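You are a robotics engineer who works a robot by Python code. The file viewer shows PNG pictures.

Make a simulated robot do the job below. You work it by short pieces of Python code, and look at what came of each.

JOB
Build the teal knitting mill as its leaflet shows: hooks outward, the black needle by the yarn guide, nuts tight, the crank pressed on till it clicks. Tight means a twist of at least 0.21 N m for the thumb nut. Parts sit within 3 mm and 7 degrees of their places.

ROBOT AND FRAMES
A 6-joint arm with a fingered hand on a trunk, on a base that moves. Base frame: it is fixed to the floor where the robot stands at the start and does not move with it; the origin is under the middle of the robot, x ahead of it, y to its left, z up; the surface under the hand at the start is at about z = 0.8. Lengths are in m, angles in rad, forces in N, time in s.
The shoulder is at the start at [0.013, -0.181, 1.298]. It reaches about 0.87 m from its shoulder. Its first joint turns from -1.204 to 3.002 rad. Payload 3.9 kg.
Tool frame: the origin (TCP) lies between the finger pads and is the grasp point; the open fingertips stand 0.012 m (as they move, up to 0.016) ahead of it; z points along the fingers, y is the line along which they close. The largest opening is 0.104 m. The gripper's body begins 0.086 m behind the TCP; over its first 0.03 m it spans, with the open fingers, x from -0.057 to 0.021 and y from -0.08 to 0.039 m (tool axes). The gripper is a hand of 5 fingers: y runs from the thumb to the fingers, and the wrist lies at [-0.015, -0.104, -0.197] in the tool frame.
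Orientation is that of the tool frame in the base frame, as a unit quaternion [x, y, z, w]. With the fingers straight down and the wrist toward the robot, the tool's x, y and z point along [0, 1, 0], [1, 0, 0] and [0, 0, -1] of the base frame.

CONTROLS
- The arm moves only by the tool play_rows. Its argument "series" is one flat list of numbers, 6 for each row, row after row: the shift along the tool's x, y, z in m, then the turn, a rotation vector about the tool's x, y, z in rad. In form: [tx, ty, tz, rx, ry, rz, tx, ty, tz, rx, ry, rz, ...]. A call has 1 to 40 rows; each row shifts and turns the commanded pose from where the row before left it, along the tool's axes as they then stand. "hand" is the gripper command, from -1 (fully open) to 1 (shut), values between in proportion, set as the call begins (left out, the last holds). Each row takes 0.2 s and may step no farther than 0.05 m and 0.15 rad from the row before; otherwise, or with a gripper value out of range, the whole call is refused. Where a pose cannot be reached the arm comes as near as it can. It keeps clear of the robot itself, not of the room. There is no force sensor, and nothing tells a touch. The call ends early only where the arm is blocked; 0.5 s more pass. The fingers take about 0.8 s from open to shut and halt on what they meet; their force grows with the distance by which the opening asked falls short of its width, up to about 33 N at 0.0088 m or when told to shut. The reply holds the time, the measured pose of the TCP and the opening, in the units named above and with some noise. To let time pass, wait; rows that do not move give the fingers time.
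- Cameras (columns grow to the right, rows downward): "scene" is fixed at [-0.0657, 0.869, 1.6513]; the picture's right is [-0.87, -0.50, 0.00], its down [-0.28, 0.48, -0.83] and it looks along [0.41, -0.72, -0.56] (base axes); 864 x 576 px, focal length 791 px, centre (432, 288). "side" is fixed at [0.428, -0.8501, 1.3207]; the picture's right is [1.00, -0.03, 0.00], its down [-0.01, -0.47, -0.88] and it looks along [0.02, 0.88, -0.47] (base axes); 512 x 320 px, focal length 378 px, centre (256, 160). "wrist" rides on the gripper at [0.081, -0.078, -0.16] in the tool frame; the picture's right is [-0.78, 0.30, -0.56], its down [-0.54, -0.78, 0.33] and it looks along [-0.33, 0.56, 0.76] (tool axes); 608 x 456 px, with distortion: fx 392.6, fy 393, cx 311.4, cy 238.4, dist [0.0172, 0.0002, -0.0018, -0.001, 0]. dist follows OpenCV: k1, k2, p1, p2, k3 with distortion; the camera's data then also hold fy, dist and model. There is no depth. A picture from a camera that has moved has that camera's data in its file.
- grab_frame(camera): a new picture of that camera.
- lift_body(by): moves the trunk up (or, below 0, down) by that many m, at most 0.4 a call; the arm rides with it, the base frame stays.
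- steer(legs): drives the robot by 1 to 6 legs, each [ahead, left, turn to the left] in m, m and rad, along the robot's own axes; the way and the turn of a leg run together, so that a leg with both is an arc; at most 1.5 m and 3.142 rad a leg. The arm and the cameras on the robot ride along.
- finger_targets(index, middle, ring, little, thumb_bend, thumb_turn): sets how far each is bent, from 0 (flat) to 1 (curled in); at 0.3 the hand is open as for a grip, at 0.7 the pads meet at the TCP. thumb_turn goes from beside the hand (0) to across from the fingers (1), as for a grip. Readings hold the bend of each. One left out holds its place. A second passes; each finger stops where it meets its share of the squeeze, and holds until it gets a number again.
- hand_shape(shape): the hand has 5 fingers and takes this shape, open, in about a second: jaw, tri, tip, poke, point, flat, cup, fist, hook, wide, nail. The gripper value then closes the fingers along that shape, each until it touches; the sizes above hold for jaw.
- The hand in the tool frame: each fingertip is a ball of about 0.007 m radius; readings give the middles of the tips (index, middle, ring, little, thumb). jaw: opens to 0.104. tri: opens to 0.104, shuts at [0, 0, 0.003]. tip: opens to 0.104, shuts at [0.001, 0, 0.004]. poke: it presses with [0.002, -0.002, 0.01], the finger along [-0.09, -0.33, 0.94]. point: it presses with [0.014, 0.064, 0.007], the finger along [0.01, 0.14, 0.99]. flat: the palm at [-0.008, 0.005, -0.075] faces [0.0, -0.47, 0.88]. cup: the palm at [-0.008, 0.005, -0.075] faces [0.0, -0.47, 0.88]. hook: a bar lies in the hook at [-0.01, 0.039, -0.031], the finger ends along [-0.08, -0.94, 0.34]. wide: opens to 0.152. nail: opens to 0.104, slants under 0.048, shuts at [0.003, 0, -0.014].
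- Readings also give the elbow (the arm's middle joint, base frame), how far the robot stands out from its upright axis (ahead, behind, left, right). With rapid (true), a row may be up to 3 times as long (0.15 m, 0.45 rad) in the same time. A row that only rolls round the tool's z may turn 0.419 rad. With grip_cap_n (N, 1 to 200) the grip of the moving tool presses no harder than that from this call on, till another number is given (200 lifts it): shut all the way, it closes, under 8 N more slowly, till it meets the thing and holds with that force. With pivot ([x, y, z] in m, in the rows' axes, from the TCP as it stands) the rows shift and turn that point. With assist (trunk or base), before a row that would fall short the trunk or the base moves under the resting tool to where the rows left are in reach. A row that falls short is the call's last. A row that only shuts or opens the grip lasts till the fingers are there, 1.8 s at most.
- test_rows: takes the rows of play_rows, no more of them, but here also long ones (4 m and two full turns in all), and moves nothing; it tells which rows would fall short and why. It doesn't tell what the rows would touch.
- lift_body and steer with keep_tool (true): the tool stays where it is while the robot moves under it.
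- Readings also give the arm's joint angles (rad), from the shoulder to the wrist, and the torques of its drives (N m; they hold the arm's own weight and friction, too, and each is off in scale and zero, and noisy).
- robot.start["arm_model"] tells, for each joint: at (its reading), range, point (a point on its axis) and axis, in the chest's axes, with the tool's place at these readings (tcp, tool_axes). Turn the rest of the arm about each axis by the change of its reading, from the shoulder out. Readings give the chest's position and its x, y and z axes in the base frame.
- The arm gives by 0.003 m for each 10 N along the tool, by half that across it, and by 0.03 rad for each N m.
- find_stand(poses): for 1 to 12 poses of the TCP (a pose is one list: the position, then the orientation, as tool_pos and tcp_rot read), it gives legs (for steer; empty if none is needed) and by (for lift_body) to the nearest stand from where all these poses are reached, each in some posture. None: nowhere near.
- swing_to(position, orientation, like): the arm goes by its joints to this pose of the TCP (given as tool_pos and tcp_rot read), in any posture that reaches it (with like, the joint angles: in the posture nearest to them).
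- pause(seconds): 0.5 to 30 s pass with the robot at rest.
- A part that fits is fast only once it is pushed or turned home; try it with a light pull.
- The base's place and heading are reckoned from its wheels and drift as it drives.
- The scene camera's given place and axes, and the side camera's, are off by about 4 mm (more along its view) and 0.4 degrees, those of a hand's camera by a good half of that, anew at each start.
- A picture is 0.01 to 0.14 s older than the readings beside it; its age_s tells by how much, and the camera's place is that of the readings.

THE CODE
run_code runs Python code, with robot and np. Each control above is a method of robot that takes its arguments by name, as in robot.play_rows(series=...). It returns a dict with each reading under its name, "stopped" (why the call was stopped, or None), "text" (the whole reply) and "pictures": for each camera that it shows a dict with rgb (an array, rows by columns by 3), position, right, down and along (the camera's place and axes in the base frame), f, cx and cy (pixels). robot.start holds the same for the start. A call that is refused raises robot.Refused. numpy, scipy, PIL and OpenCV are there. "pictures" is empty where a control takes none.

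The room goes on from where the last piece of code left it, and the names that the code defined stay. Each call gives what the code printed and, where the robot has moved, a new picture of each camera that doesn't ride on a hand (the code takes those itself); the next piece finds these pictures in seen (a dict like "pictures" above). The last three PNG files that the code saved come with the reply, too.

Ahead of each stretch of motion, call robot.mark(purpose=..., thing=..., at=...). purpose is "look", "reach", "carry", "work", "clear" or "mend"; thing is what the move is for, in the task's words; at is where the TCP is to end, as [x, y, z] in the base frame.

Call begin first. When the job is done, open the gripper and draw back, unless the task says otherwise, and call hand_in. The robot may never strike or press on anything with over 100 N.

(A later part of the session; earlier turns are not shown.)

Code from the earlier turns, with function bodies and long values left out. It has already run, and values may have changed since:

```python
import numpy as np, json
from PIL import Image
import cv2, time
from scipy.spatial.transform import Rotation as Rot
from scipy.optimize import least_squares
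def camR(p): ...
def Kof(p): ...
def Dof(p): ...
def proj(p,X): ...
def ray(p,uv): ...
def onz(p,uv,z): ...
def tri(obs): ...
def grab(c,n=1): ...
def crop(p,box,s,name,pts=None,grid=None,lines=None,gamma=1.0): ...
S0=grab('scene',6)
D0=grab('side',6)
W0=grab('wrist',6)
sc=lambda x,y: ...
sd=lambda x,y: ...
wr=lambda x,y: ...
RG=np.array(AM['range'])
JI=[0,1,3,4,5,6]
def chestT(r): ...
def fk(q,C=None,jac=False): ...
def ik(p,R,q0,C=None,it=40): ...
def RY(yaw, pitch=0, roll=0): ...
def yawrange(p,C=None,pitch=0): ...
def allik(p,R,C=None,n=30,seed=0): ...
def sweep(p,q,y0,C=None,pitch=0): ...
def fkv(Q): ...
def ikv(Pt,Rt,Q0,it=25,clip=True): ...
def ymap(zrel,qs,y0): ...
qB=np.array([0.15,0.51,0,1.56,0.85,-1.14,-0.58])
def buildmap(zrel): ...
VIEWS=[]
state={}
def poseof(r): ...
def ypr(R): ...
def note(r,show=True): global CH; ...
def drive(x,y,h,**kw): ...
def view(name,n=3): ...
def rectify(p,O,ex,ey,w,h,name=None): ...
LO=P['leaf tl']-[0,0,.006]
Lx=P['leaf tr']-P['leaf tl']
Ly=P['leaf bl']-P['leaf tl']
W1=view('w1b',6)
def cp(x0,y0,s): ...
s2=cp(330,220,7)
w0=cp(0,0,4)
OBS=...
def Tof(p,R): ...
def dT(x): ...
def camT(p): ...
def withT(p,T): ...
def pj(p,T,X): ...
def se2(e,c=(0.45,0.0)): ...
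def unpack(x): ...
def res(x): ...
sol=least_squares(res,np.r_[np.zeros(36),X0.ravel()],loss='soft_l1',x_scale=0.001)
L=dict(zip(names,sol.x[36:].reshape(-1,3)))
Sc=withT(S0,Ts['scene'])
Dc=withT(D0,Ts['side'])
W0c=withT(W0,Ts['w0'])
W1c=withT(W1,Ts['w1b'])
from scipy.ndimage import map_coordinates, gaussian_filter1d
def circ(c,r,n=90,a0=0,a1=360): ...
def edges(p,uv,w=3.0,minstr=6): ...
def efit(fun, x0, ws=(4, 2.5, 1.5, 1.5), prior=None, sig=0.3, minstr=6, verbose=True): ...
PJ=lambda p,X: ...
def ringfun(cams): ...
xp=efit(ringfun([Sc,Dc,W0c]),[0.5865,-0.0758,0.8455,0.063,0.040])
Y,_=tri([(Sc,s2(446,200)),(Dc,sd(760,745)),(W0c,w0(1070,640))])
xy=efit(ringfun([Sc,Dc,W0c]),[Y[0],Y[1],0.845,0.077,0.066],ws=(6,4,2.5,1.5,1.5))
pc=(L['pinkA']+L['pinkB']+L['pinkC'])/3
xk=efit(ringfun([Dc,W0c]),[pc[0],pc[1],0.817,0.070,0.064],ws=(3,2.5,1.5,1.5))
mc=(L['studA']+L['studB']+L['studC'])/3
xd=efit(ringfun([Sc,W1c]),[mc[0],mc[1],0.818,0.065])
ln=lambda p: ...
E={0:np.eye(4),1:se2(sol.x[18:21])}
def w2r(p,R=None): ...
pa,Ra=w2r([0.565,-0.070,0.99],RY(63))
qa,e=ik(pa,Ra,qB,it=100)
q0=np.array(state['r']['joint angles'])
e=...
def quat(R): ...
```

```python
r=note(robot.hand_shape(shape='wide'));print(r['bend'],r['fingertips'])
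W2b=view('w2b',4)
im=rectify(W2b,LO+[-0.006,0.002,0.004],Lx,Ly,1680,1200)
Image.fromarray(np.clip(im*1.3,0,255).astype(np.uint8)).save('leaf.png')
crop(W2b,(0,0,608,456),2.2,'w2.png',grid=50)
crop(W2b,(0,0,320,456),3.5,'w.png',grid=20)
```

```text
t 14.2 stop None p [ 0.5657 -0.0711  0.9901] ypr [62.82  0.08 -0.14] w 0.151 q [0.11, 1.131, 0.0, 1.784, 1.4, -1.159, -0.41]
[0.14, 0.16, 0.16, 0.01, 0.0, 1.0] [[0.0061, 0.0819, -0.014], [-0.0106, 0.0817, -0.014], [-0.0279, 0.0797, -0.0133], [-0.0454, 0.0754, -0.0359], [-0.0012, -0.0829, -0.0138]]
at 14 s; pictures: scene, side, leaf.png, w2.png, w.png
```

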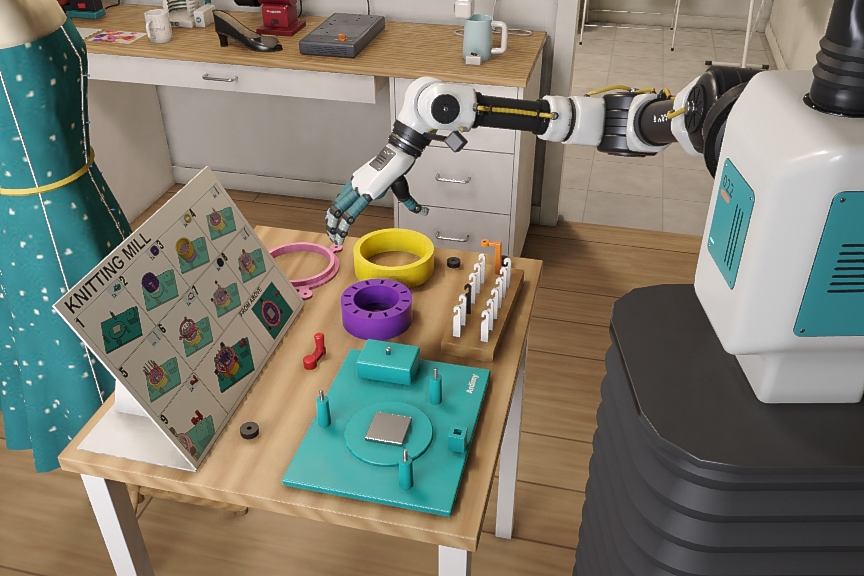

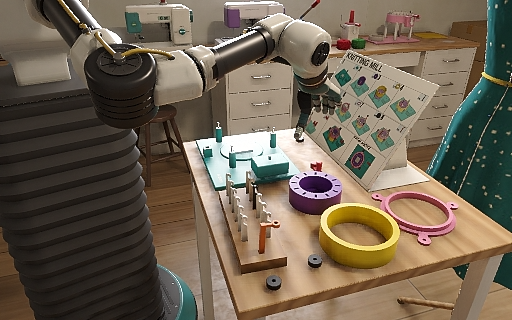

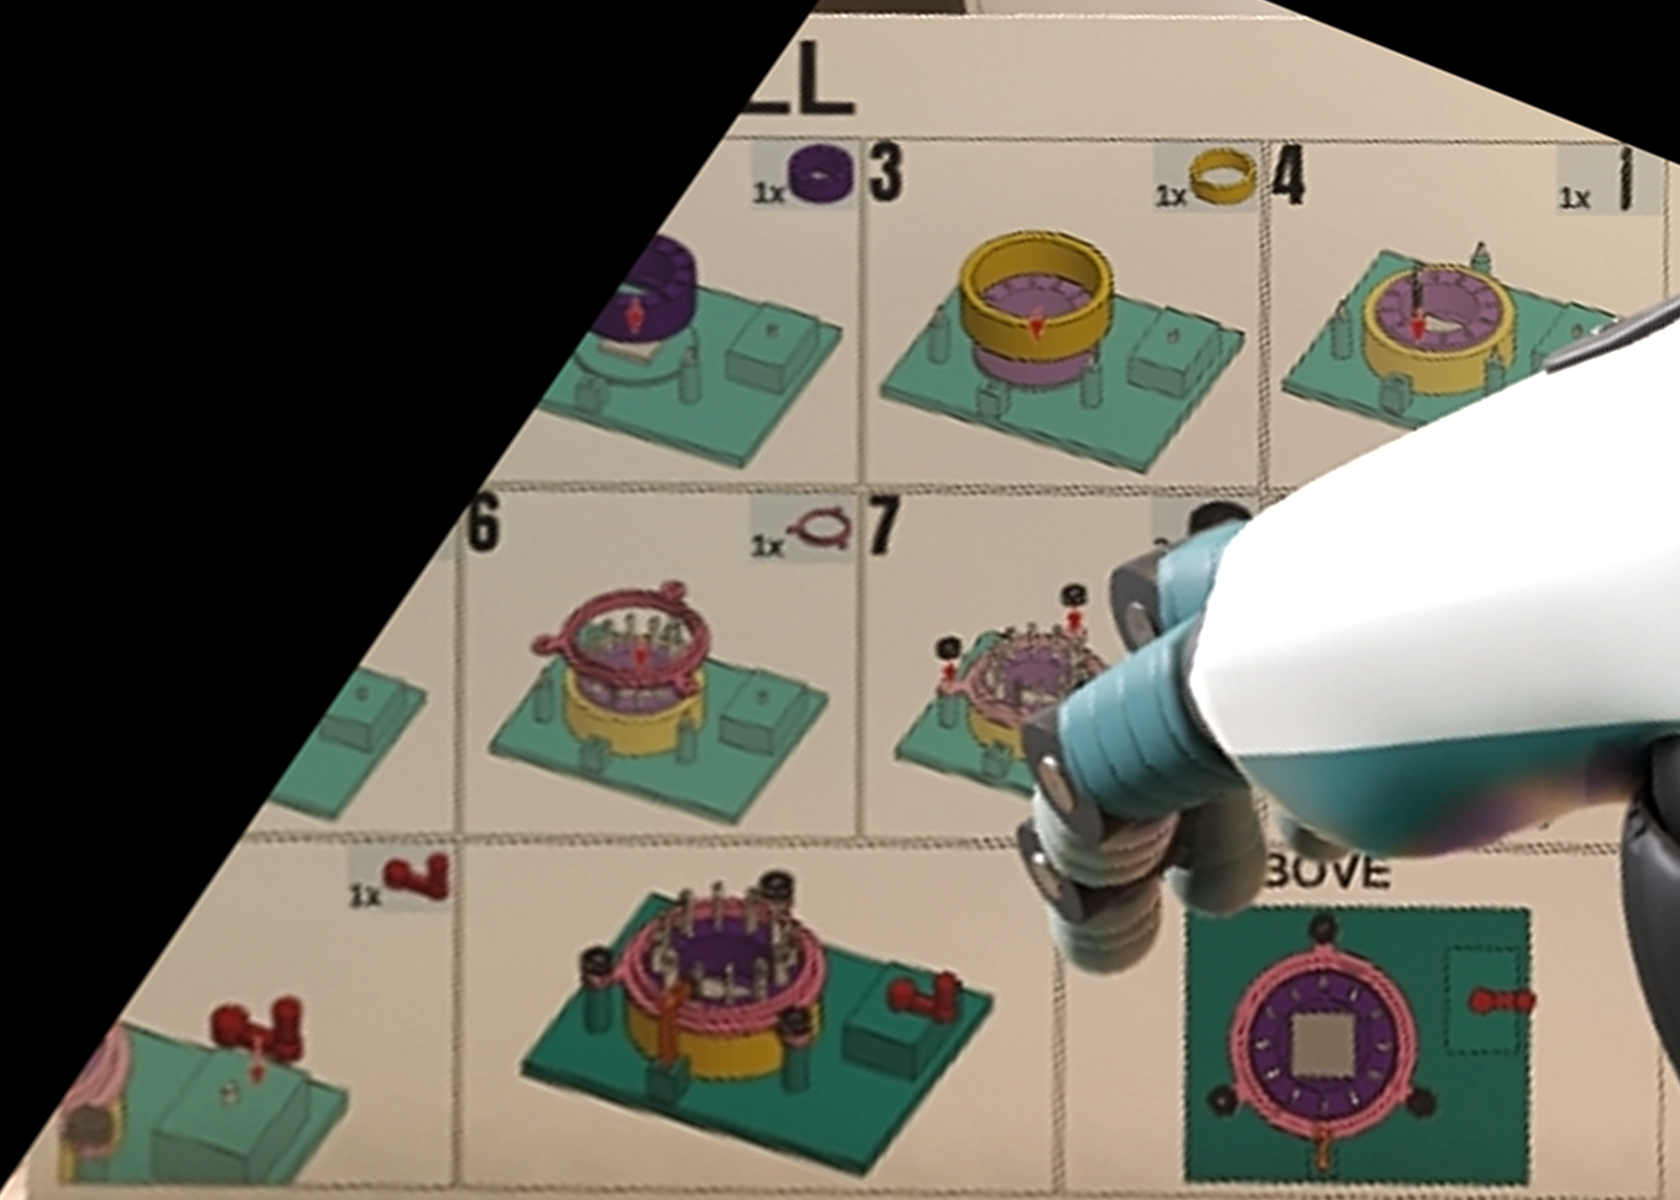

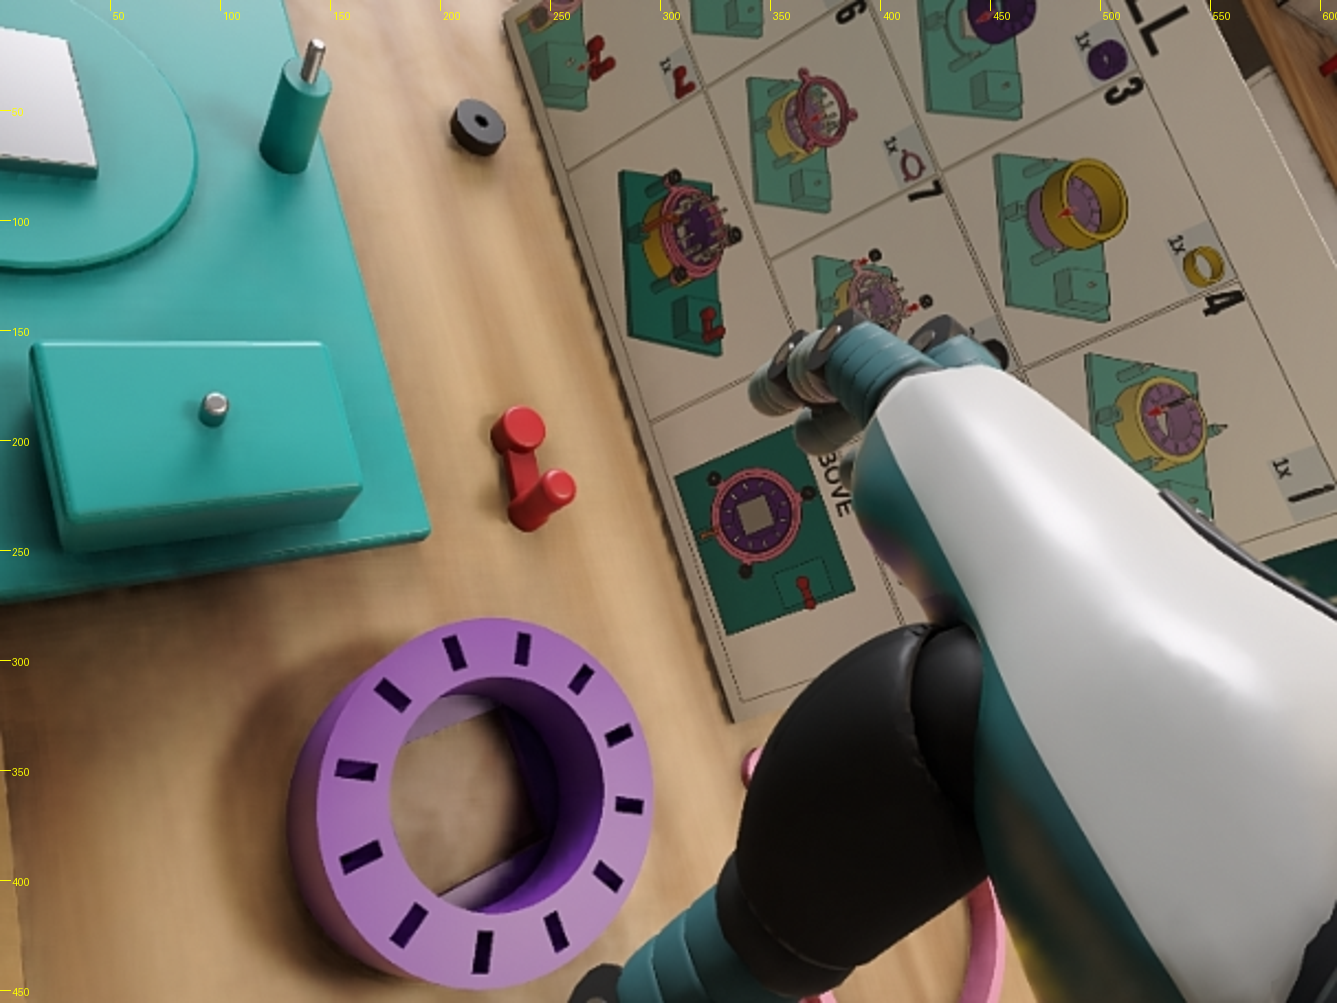

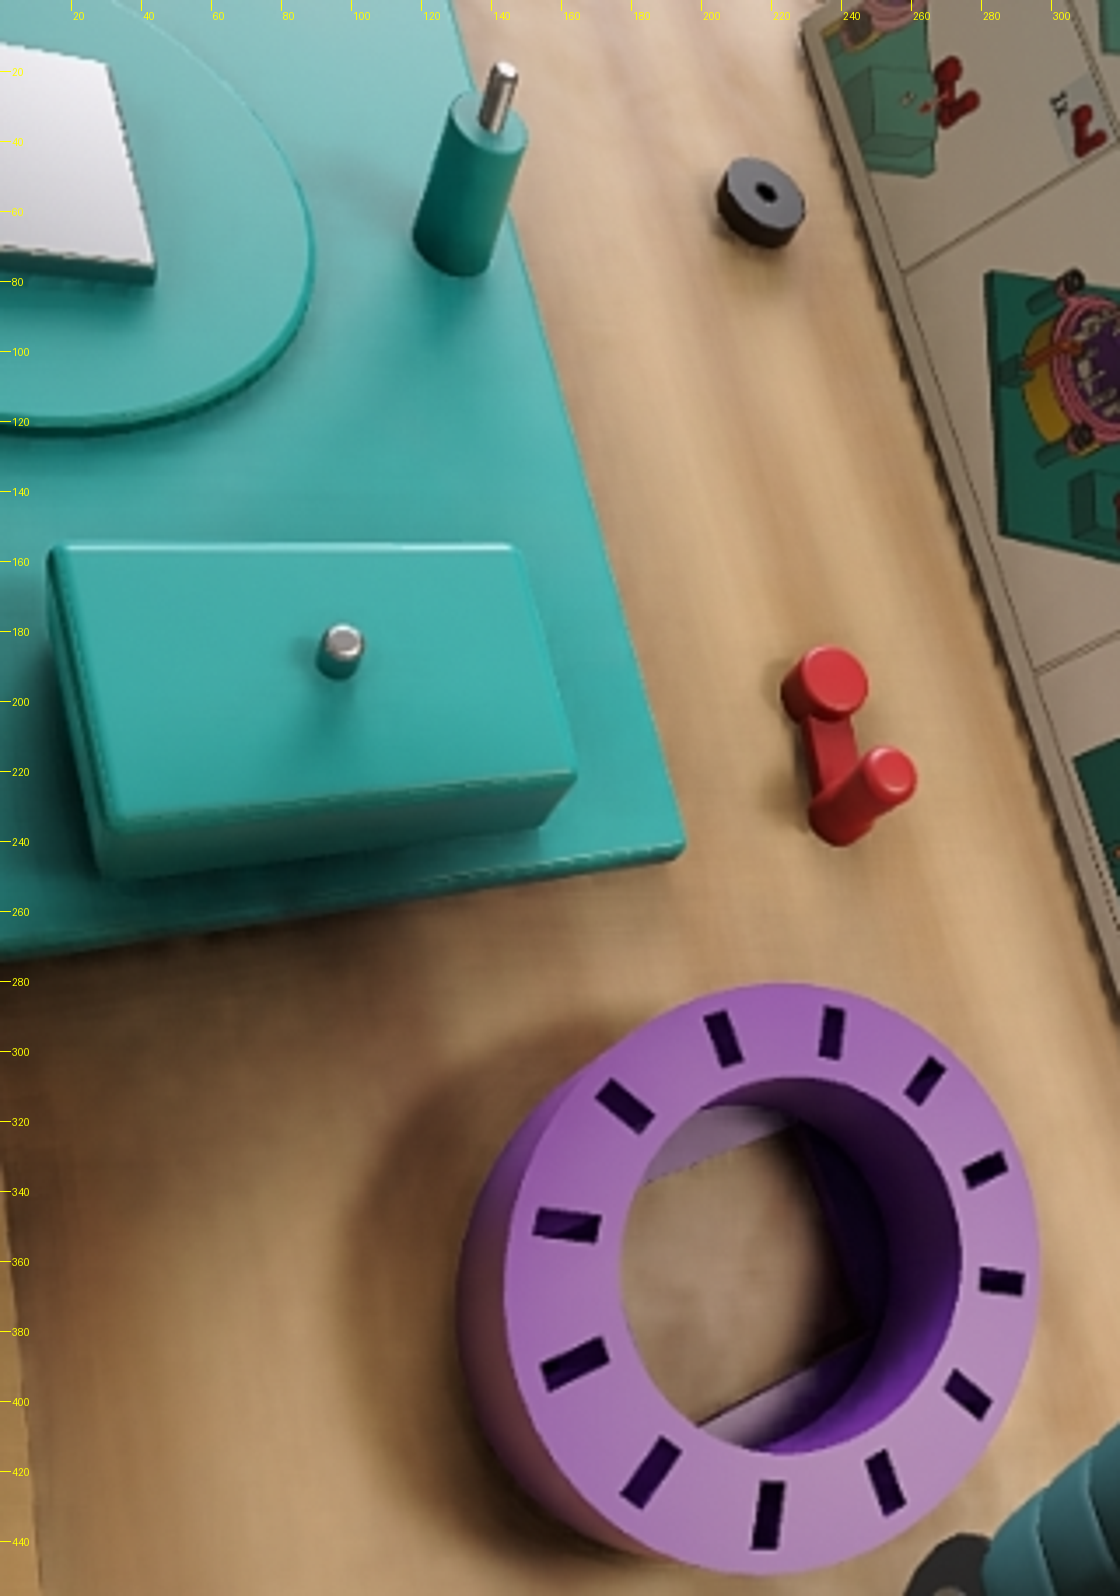

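```python
w2=cp(0,0,3.5)
for k,xy_ in {'studA':(505,69),'shaft':(343,641),'nut1':(766,193),'knob':(890,772),'hub':(834,680)}.items(): OBS[k].append((W2b,w2(*xy_)))
# reported hand-eye (mean) and fused tool pose
def HErep():
    Ms=[np.linalg.inv(Tof(*poseof(W['r'])))@camT(W) for W in VIEWS]
    return Tof(np.mean([M[:3,3] for M in Ms],0),Rot.from_matrix([M[:3,:3] for M in Ms]).mean().as_matrix())
HR=HErep();print(HR.round(4))
def logT(T): return np.r_[T[:3,3],cv2.Rodrigues(T[:3,:3])[0].ravel()]
def fused(W):
    A=Tof(*poseof(W['r']));B=camT(W)@np.linalg.inv(HR);return A@dT(0.45*logT(np.linalg.inv(A)@B))
for W in VIEWS: print(W['name'],(logT(np.linalg.inv(Tof(*poseof(W['r'])))@camT(W)@np.linalg.inv(HR))*1000).round(1))
def seg(a,b,n,m=0.1): return np.array(a)+np.linspace(m,1-m,n)[:,None]*(np.array(b)-np.array(a))
def rect(u0,u1,v0,v1,z,n,m=0.1):
    c=[(u0,v0,z),(u1,v0,z),(u1,v1,z),(u0,v1,z)];return [seg(c[i],c[(i+1)%4],n,m) for i in range(4)]
def Tz(x,y,z,a): return Tof([x,y,z],cv2.Rodrigues(np.array([0,0,a],float))[0])
def app(T,X): return np.array(X)@T[:3,:3].T+T[:3,3]
G=dict(mx=0.4064,my=0.171,mpsi=np.radians(16),zp=0.8125,pu=0.1195,pv0=-0.1795,pv1=0.1195,sq=0.0275,zsq=0.827,dr=0.0642,zd=0.8187,sR=0.0998,zs=0.8772,
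       px=0.5862,py=-0.0758,pz=0.8458,pph=np.radians(21.1),Ro=0.063,Ri=0.0403,s0=0.0455,s1=0.0585,sw=0.0026,yx=0.6498,yy=-0.2345,yRo=0.078,yRi=0.0657)
def purple_edges(g,slots=True):
    o=[circ((0,0,0),g['Ro'],72),circ((0,0,0),g['Ri'],48)]
    if slots:
        for k in range(12):
            T=Tz(0,0,0,np.radians(30*k));r=rect(g['s0'],g['s1'],-g['sw'],g['sw'],0,3,0.3)
            o+=[app(T,r[0]),app(T,r[2]),app(T,r[1][:2]*.5+r[1][1:]*.5),app(T,r[3][:2]*.5+r[3][1:]*.5)]
    return o
def plate_edges(g,sq=True):
    o=rect(-g['pu'],g['pu'],g['pv0'],g['pv1'],g['zp'],20,0.03)
    if sq:o+=rect(-g['sq'],g['sq'],-g['sq'],g['sq'],g['zsq'],10)+[circ((0,0,g['zd']),g['dr'],50)]
    return [app(Tz(g['mx'],g['my'],0,g['mpsi']),e) for e in o]
HANDPOLY=np.array([(300,215),(335,160),(390,135),(460,140),(608,255),(608,460),(228,460),(236,420),(300,378),(316,330),(345,295),(395,270),(320,250)],np.float32)
def inpoly(uv,poly): 
    from matplotlib.path import Path
    return Path(poly).contains_points(uv)
try: inpoly(np.zeros((1,2)),HANDPOLY)
except Exception:
    def inpoly(uv,poly): return np.array([cv2.pointPolygonTest(np.float32(poly),(float(u),float(v)),False)>0 for u,v in uv])
def model(g,view):
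    fine=view['name'] not in('scene','side')
    e=[app(Tz(g['px'],g['py'],g['pz'],g['pph']),x) for x in purple_edges(g,fine)]
    e+=[circ((g['yx'],g['yy'],g['pz']),r,72) for r in(g['yRo'],g['yRi'])]
    return e+plate_edges(g)
BV=[S0,D0,W0,W1,W2b];free=[k for k in OBS if not k.startswith(('sq','pl','stud','slot'))]
gk=list(G);nv=3
def unpack(x):
    he=HR@dT(x[12:18]);Ts={'scene':camT(S0)@dT(x[:6]),'side':camT(D0)@dT(x[6:12])}
    for i,W in enumerate(BV[2:]): Ts[W['name']]=(se2(x[18:21]) if W['stand']==0 else np.eye(4))@FU[W['name']]@dT(x[21+6*i:27+6*i])@he
    n=21+6*nv;g=dict(zip(gk,x[n:n+len(gk)]));X=dict(zip(free,x[n+len(gk):].reshape(-1,3)))
    for i,k in enumerate(['studA','studB','studC']): X[k]=app(Tz(g['mx'],g['my'],0,g['mpsi']+i*2*np.pi/3),[g['sR'],0,g['zs']])
    return Ts,g,X
FU={W['name']:fused(W) for W in BV[2:]}
sgp=np.array([.004,.004,.008,.007,.007,.007]*2+[.002]*3+[.004]*3+[.003,.003,.006]+([.0005]*3+[.001]*3)*nv)
def runBA(x,ws):
  for w in ws:
    Ts,g,X=unpack(x);M=[]
    for V in BV:
        m=[edges(V,pj(V,Ts[V['name']],e),w,8) for e in model(g,V)]
        e,n,ok=[np.concatenate([a[i] for a in m]) for i in range(3)]
        if V['name'][0]=='w': ok&=~inpoly(e,HANDPOLY)
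        M.append((e,n,ok))
    def res(x):
        Ts,g,X=unpack(x);o=[x[:len(sgp)]/sgp]
        for V,(e,n,ok) in zip(BV,M):
            r=((pj(V,Ts[V['name']],np.concatenate(model(g,V)))-e)*n).sum(1)[ok]/0.3
            o.append(np.sign(r)*np.sqrt(np.log1p(r*r))*0.5)
        for k in X:
            for p,uv in OBS[k]:o.append((pj(p,Ts[p['name']],X[k])[0]-uv)/0.35)
        for grp in(['nut1','nut2','nut3'],['pinkA','pinkB','pinkC']):
            z=np.array([X[k][2] for k in grp]);o.append((z-z.mean())/0.0002)
        return np.concatenate(o)
    s=least_squares(res,x,x_scale=0.001,max_nfev=12);x=s.x;print(w,round(s.cost,1),len(s.fun))
  return x
x=np.r_[sol.x[:18],-sol.x[18:21],np.zeros(6*nv),[G[k] for k in gk],np.ravel([L[k] for k in free])]
x=runBA(x,[5,3,2,1.5]);Ts,G,X=unpack(x);xBA=x
print((x[:21+6*nv]*1000).round(1));print({k:round(float(v),4) for k,v in G.items()},np.degrees([G['mpsi'],G['pph']]));print({k:v.round(4) for k,v in X.items()})
crop(W2b,(0,0,320,456),3.5,'w.png',lines=[pj(W2b,Ts['w2b'],e) for e in model(G,W2b)])
```

```text
[[-0.7761 -0.5349 -0.3339  0.082 ]
 [ 0.2963 -0.7768  0.5557 -0.0791]
 [-0.5567  0.3324  0.7613 -0.1571]
 [ 0.      0.      0.      1.    ]]
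w0 [-0.1 -1.7  0.5  0.3 -1.8  0.9]
w1b [-0.4  0.3 -1.1  0.   1.3 -1.9]
w2 [ 0.3  0.7  0.4  0.8 -0.7  1.6]
w2b [ 0.3  0.7  0.3 -1.1  1.3 -0.6]
5 261.7 1683
3 125.2 1674
2 106.1 1699
1.5 95.1 1688
[ 1.2  5.8  0.8 -3.2  2.1  7.1 -3.1  1.  -4.1 -0.7  2.  -1.5  2.7 -1.5
  0.9  0.4  2.5 -4.1  0.8 -1.5 -3.6 -0.   0.   0.2  0.4 -0.1  0.1 -0.1
  0.  -0.3  0.3 -0.5 -0.6  0.1  0.1 -0.  -0.6  0.4  0.3]
{'mx': 0.4088, 'my': 0.1686, 'mpsi': 0.2781, 'zp': 0.8124, 'pu': 0.1193, 'pv0': -0.179, 'pv1': 0.1217, 'sq': 0.0275, 'zsq': 0.8255, 'dr': 0.0639, 'zd': 0.8183, 'sR': 0.1002, 'zs': 0.8765, 'px': 0.5891, 'py': -0.079, 'pz': 0.8451, 'pph': 0.3639, 'Ro': 0.0631, 'Ri': 0.0405, 's0': 0.0458, 's1': 0.0584, 'sw': 0.0028, 'yx': 0.6525, 'yy': -0.2384, 'yRo': 0.0784, 'yRi': 0.0659} [15.93496568 20.85241903]
{'shaft': array([0.4851, 0.0462, 0.8583]), 'socket': array([0.3098, 0.1399, 0.8406]), 'nut1': array([0.5966, 0.2598, 0.8126]), 'nut2': array([ 0.5538, -0.3021,  0.8127]), 'nut3': array([ 0.4705, -0.3558,  0.8127]), 'eye': array([ 0.4779, -0.284 ,  0.8874]), 'pinkA': array([ 0.7464, -0.0738,  0.805 ]), 'pinkB': array([ 0.7946, -0.241 ,  0.805 ]), 'pinkC': array([ 0.9147, -0.1158,  0.805 ]), 'rack--': array([ 0.4122, -0.3248,  0.8218]), 'knob': array([0.6214, 0.0488, 0.8348]), 'hub': array([0.6156, 0.086 , 0.8128]), 'leaf tr': array([ 0.8739, -0.0086,  1.0651]), 'leaf tl': array([0.7568, 0.3968, 1.0647]), 'studA': array([0.5051, 0.1961, 0.8765]), 'studB': array([0.3368, 0.2383, 0.8765]), 'studC': array([0.3844, 0.0714, 0.8765])}
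at 14 s; pictures: w.png
```

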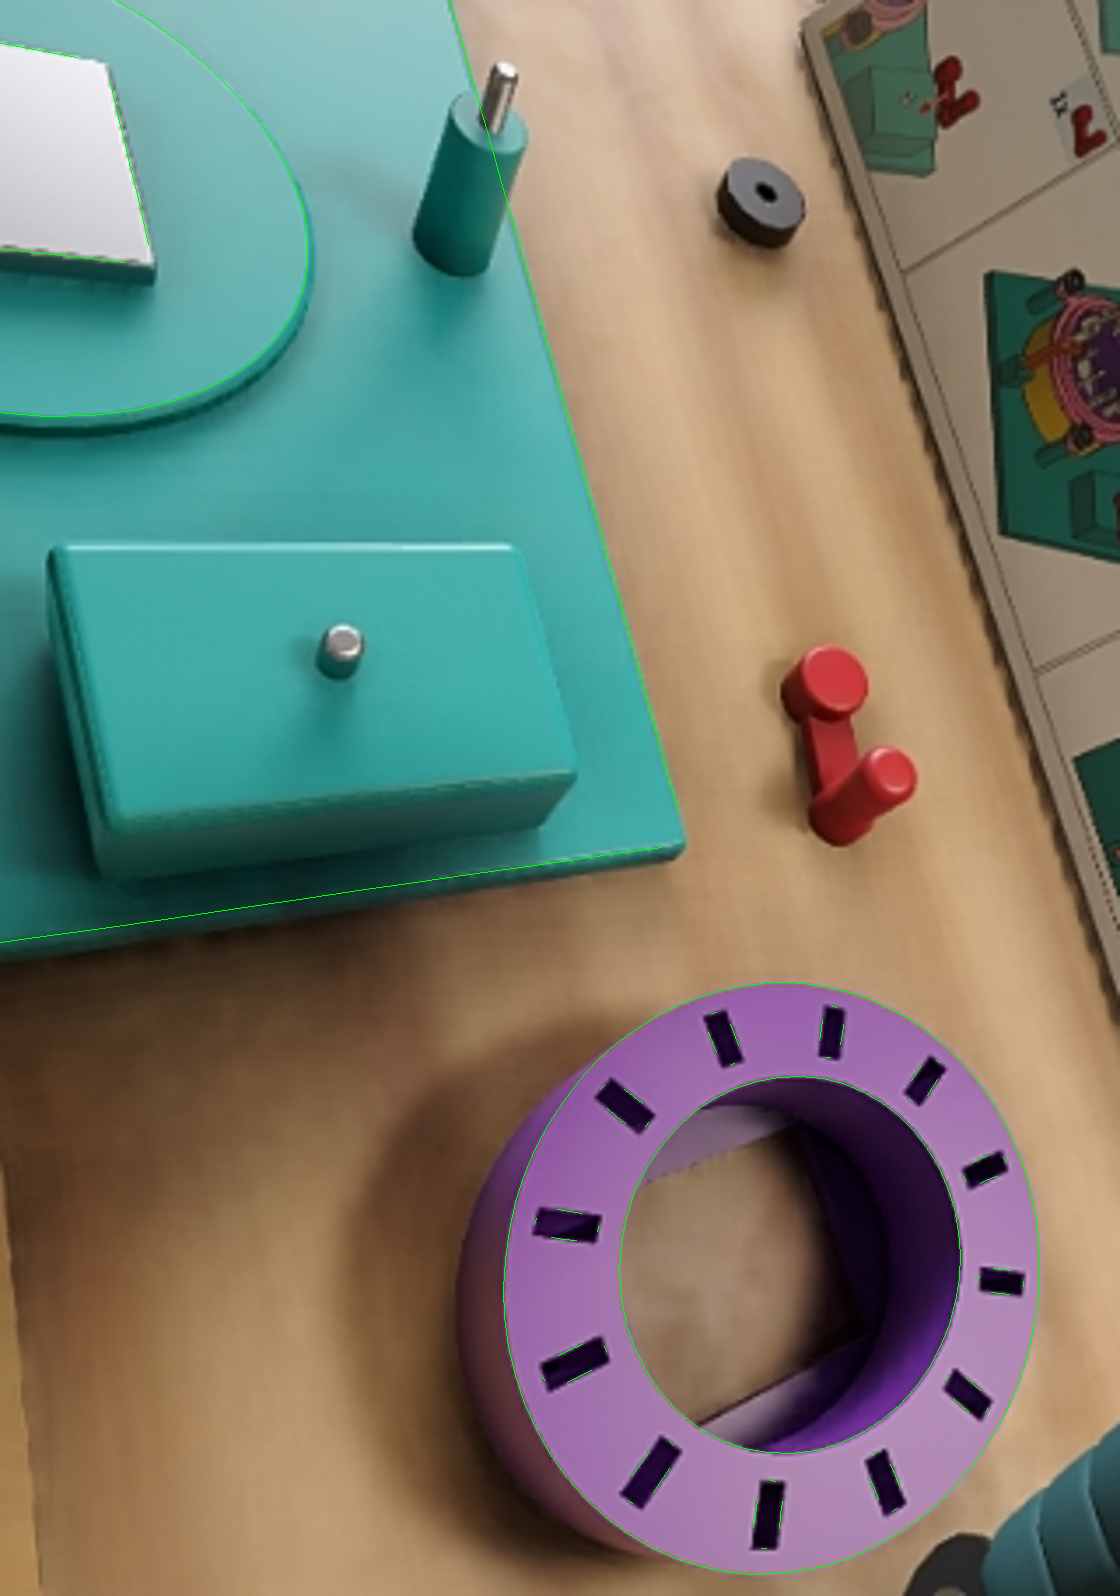

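```python
E={1:np.eye(4),0:se2(xBA[18:21])};HE=HR@dT(xBA[12:18]);TS=Ts['scene'];TD=Ts['side'];L=X
def fix(p,name): 
    q=withT(p,TS if name=='scene' else TD);q['name']=name;return q
def gs(n=3): return fix(grab('scene',n),'scene')
def gd(n=3): return fix(grab('side',n),'side')
def tips(r=None):
    r=r or state['r'];return app(E[state['stand']]@Tof(*poseof(r)),r['fingertips'])
s=gs();d=gd()
crop(s,(300,110,480,270),6,'s.png',pts=PJ(s,tips()));crop(d,(270,40,370,150),8,'d.png',pts=PJ(d,tips()))
```

```text
at 14 s; pictures: s.png, d.png
```

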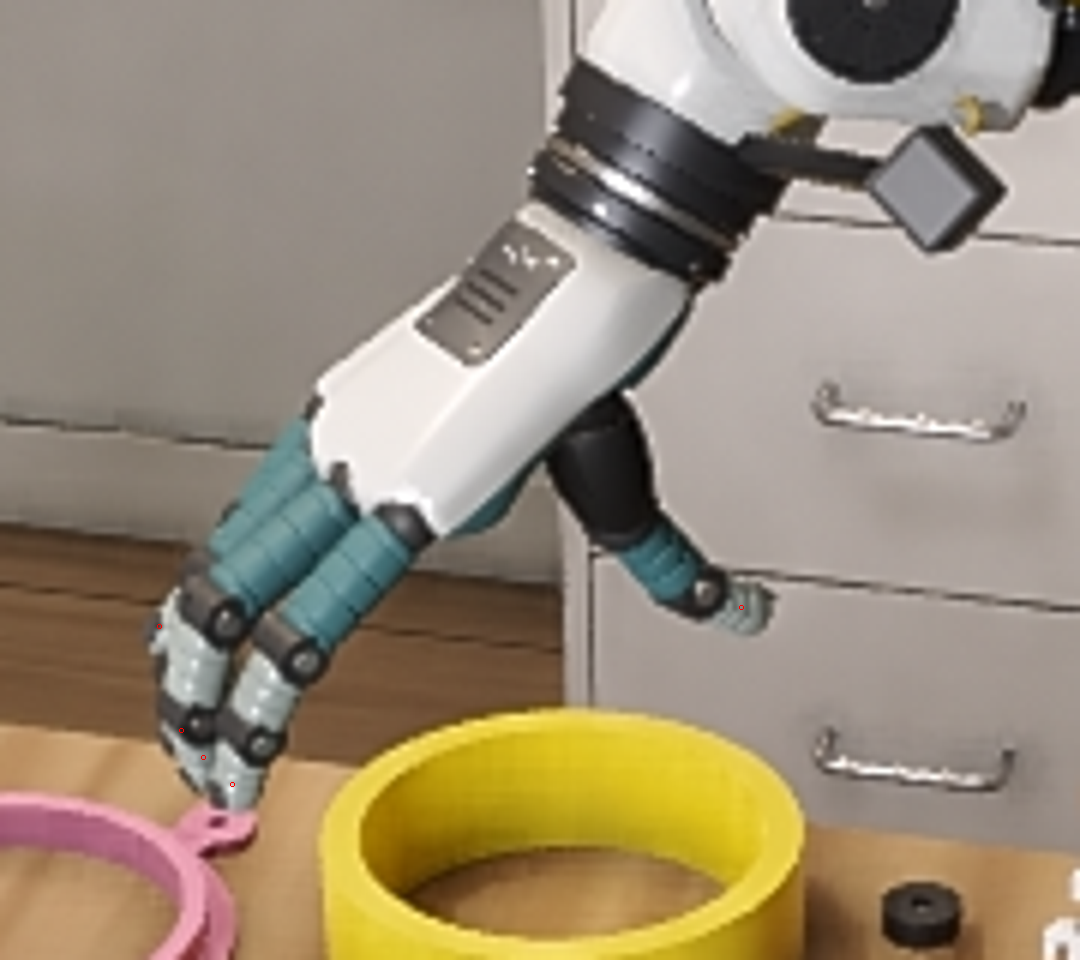

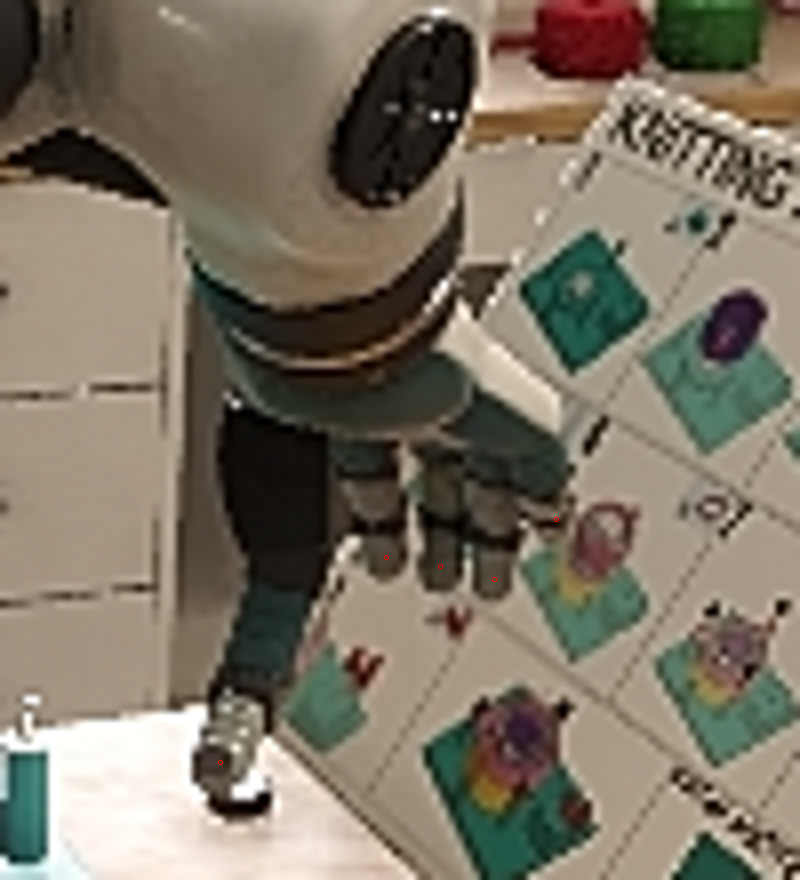

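```python
from scipy.spatial.transform import Slerp
def plan(wps,v=0.04,w=0.14,blend=0.03,ease=2.0,vend=None):
    """wps: list of 4x4 (robot frame) after the current command. returns list of poses, one per row"""
    Ts=[state['cmd']]+list(wps);D=[];U=[0]
    vs=v if isinstance(v,(list,tuple)) else [v]*len(wps)
    for a,b,vv in zip(Ts[:-1],Ts[1:],vs):
        U.append(U[-1]+max(np.linalg.norm(b[:3,3]-a[:3,3])/vv,np.linalg.norm(logT(np.linalg.inv(a)@b)[3:])/w,1e-3))
    U=np.array(U);sl=Slerp(U,Rot.from_matrix([T[:3,:3] for T in Ts]));Pp=np.array([T[:3,3] for T in Ts])
    # box smoothing in row time: eases in and out and rounds the corners
    n=int(np.ceil(U[-1]+ease-1e-6));out=[]
    for k in range(1,n+1):
        t=k*(U[-1]+ease)/n;u=np.clip(t-ease*np.linspace(0,1,9),0,U[-1])
        out.append(Tof([np.interp(u,U,Pp[:,i]).mean() for i in range(3)],sl(u).mean().as_matrix()))
    return out
def rowsof(Ts):
    a=state['cmd'];o=[]
    for b in Ts: o.append(logT(np.linalg.inv(a)@b));a=b
    return np.array(o)
def check(Ts):
    q=np.array(state['r']['joint angles']);worst=0;mm=9;step=0
    for T in Ts:
        q2,e=ik(T[:3,3],T[:3,:3],q,it=20);worst=max(worst,e);step=max(step,np.abs(q2-q).max());q=q2
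        mm=min(mm,np.minimum(q-RG[:,0],RG[:,1]-q)[JI].min())
    return round(worst,4),round(mm,2),round(step,2),q.round(2)
def play(Ts,hand=None,cap=None,show=True,**kw):
    for i in range(0,len(Ts),40):
        ch=Ts[i:i+40];rows=rowsof(ch);a=dict(series=[float(v) for v in rows.ravel()],**kw)
        if hand is not None and i==0:a['hand']=float(hand)
        if cap is not None and i==0:a['grip_cap_n']=cap
        r=note(robot.play_rows(**a),show);state['cmd']=ch[-1]
        if r['stopped']:
            print('STOPPED',r['text']);state['cmd']=Tof(*poseof(r));return r
    e=logT(np.linalg.inv(state['cmd'])@Tof(*poseof(r)))
    if show:print('  err(tool axes) mm',(e[:3]*1000).round(1),'deg',np.degrees(e[3:]).round(2))
    return r
def WT(p,R): return np.linalg.inv(E[state['stand']])@Tof(p,R)
def go(wps,hand=None,cap=None,show=True,force=False,**kw):
    Ts=plan(wps,**kw);c=check(Ts)
    if c[0]>2e-3 and not force: raise Exception('unreachable %s'%(c,))
    return play(Ts,hand,cap,show)
def grip(h,cap=None,show=True):
    r=play([state['cmd']],h,cap,show)
    if show:print('  bend',r['bend'],'tips',r['fingertips'])
    return r
def mark(p,t,T): robot.mark(purpose=p,thing=t,at=[round(float(v),4) for v in (T[:3,3] if np.ndim(T)==2 else T)])
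hv=lambda wd,full=0.104:1-2*wd/full
r=note(robot.hand_shape(shape='tri'));print(r['bend'],r['fingertips'])
Rg=RY(65);pg=np.array([G['px'],G['py'],G['pz']-0.014])+Rg@[0.002,0.0518,0]
mark('reach','purple needle cylinder',pg)
r=go([WT(pg+[0,0,0.05],Rg)],hand=hv(0.044),v=0.035);print(r['bend'],r['fingertips'])
W3=view('w3');s=gs()
crop(W3,(0,0,608,456),2,'w.png',pts=pj(W3,fused(W3)@HE,tips()));crop(s,(300,170,480,350),6,'s.png',pts=PJ(s,tips()))
```

```text
t 15.1 stop None p [ 0.5656 -0.0711  0.9901] ypr [62.82  0.08 -0.14] w 0.0958 q [0.108, 1.131, 0.0, 1.784, 1.4, -1.159, -0.41]
[0.31, 0.3, 0.92, 0.91, 0.36, 0.98] [[0.0091, 0.0592, 0.003], [-0.0084, 0.0604, 0.0036], [-0.0259, -0.0063, -0.05], [-0.0367, -0.0073, -0.0539], [0.0022, -0.0598, 0.0012]]
t 17.2 stop None p [ 0.6105 -0.0316  0.8815] ypr [ 6.482e+01  2.200e-01 -5.000e-02] w 0.0413 q [0.387, 0.663, 0.0, 1.367, 1.056, -1.304, -0.75]
  err(tool axes) mm [-1.3  0.2 -0.4] deg [ 0.22 -0.05  0.18]
[0.53, 0.53, 0.95, 0.96, 0.54, 1.0] [[0.0088, 0.0281, 0.0059], [-0.0095, 0.0295, 0.0042], [-0.0253, -0.0063, -0.0556], [-0.0377, -0.0081, -0.0616], [0.0, -0.029, 0.0033]]
at 17 s; pictures: scene, side, w.png, s.png
```

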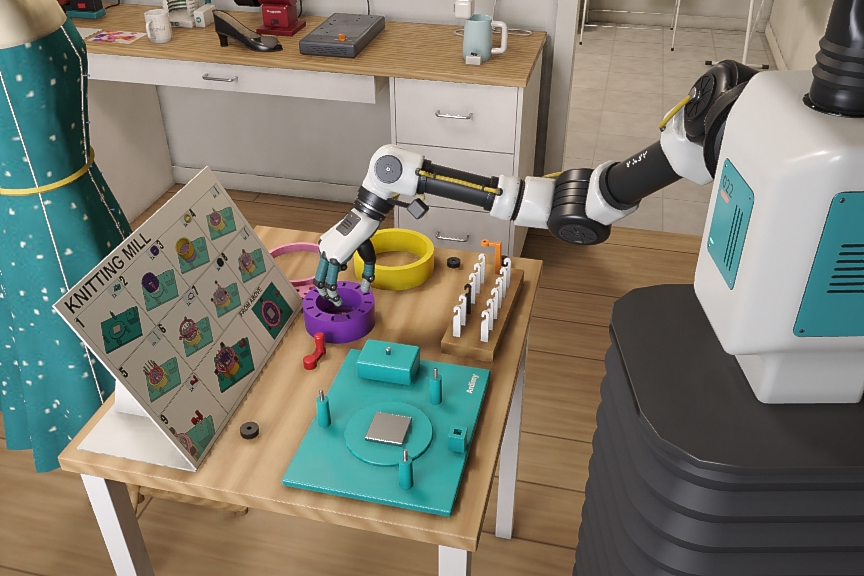

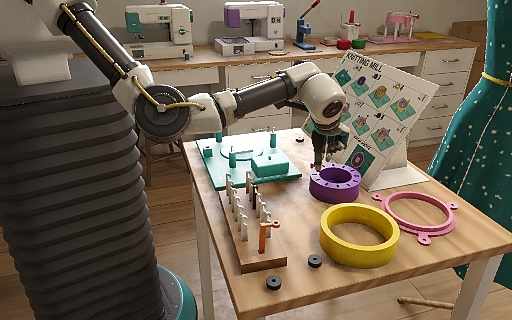

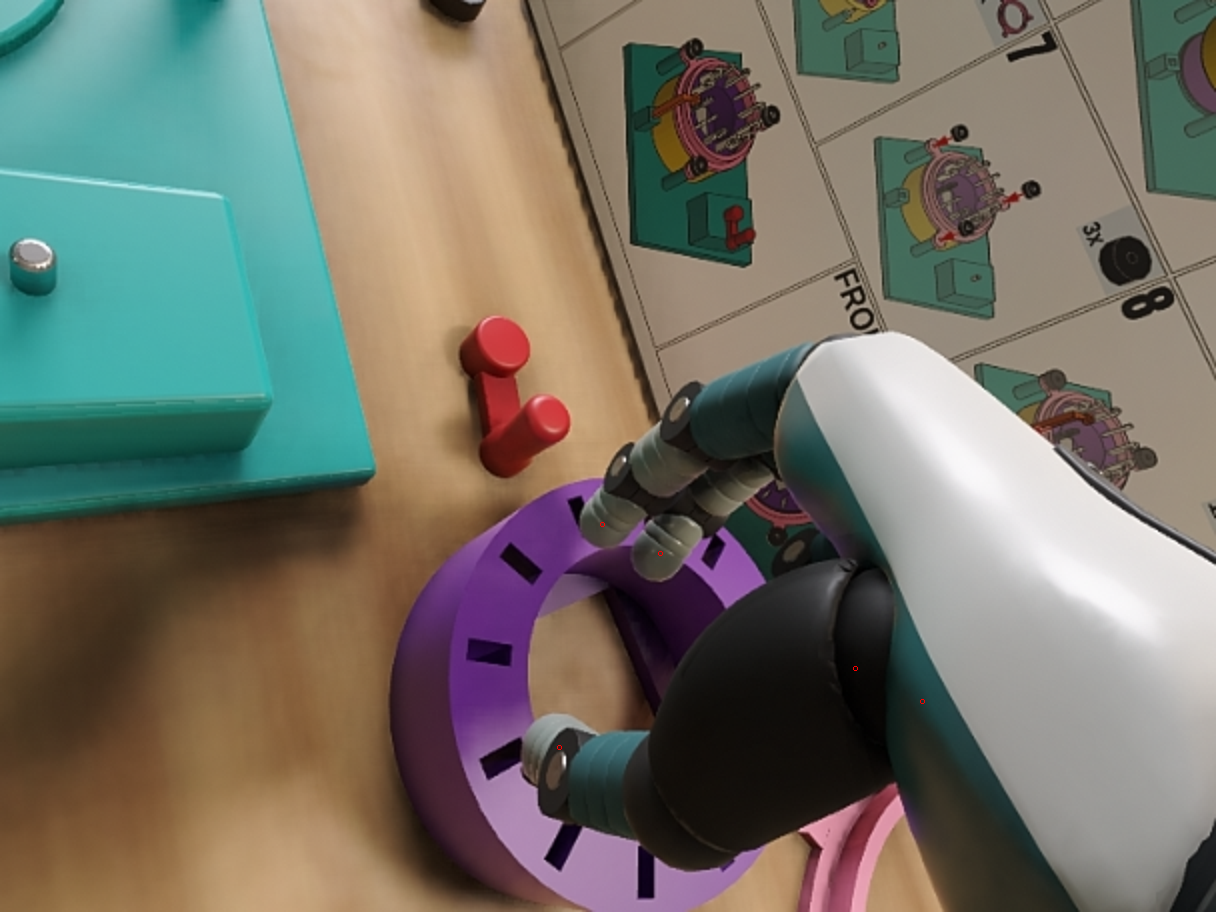

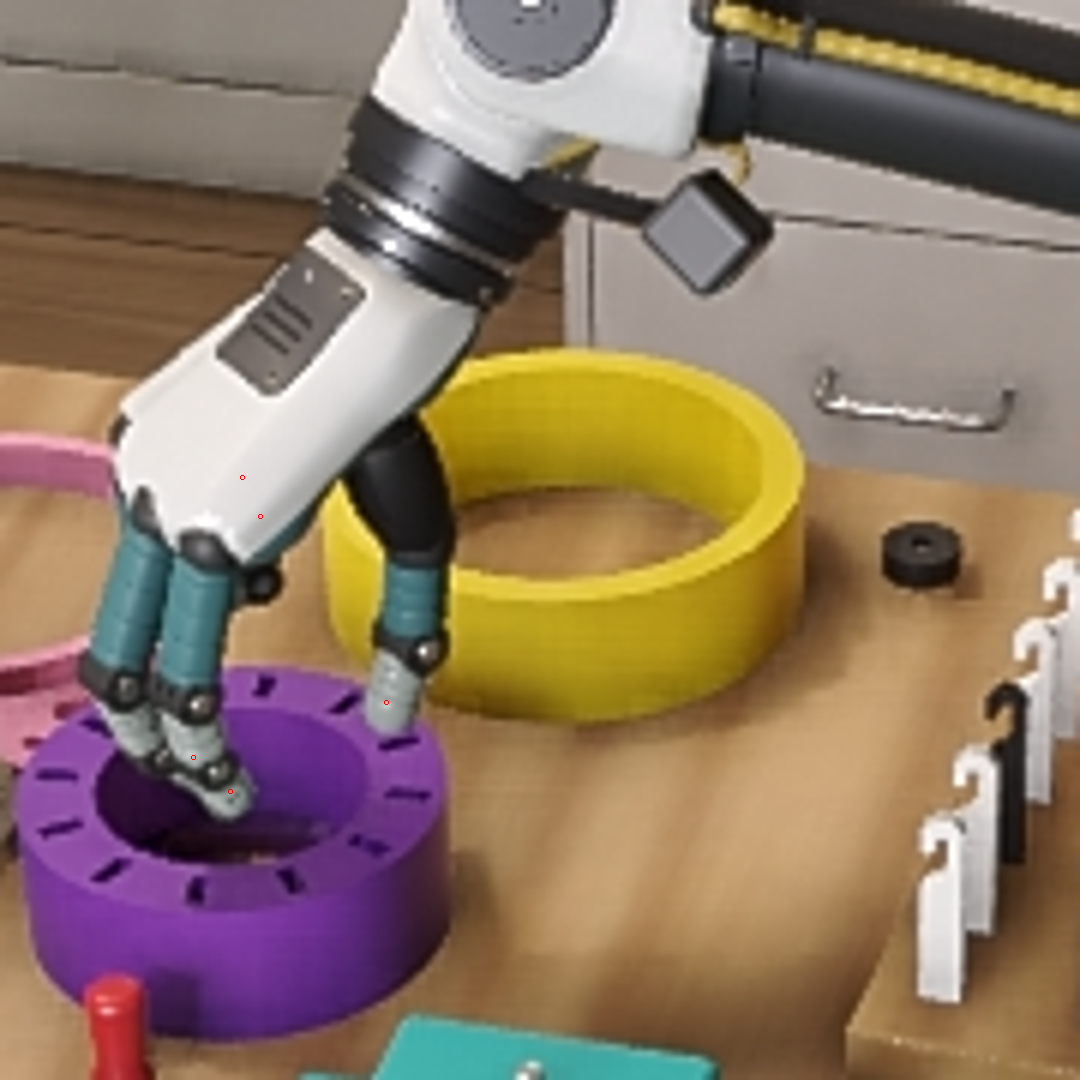

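```python
d=gd()
df=np.abs(s['rgb'].astype(int)-S0['rgb']).max(2);Image.fromarray(np.clip(df*3,0,255).astype(np.uint8)[150:530,150:560]).resize((1025,950)).save('diff.png')
def wT(W): return E[W['stand']]@fused(W)@HE
W3c=withT(W3,wT(W3))
c0=onz(s,[cp(300,170,6)(232,800)],G['pz'])[0];print(c0)
a=onz(W3c,[wr(490,652),wr(521,563),wr(646,872)],G['pz'])-c0;print(np.degrees(np.arctan2(a[:,1],a[:,0]))%30)
ph=np.radians(np.mean(np.degrees(np.arctan2(a[:,1],a[:,0]))%30))
def f(x):
    T=Tz(x[0],x[1],G['pz'],x[2])
    return [(W3c,PJ(W3c,app(T,e))) for e in purple_edges(G)]+[(p,PJ(p,app(T,e))) for e in purple_edges(G,False) for p in(s,d)]
xp=efit(f,[c0[0],c0[1],ph],ws=(6,4,2.5,1.5));print(xp,np.degrees(xp[2]))
crop(W3c,(180,220,420,456),4.5,'w.png',lines=[uv for p,uv in f(xp) if p is W3c]);crop(s,(280,240,420,360),7,'s.png',lines=[uv for p,uv in f(xp) if p is s])
```

```text
[ 0.63831377 -0.03338415  0.84509648]
[27.39963108 19.71539594  4.89847747]
n 262 med res px 0.423
[ 0.64307947 -0.0392288   0.32326747] 18.521861502417828
at 17 s; pictures: diff.png, w.png, s.png
```

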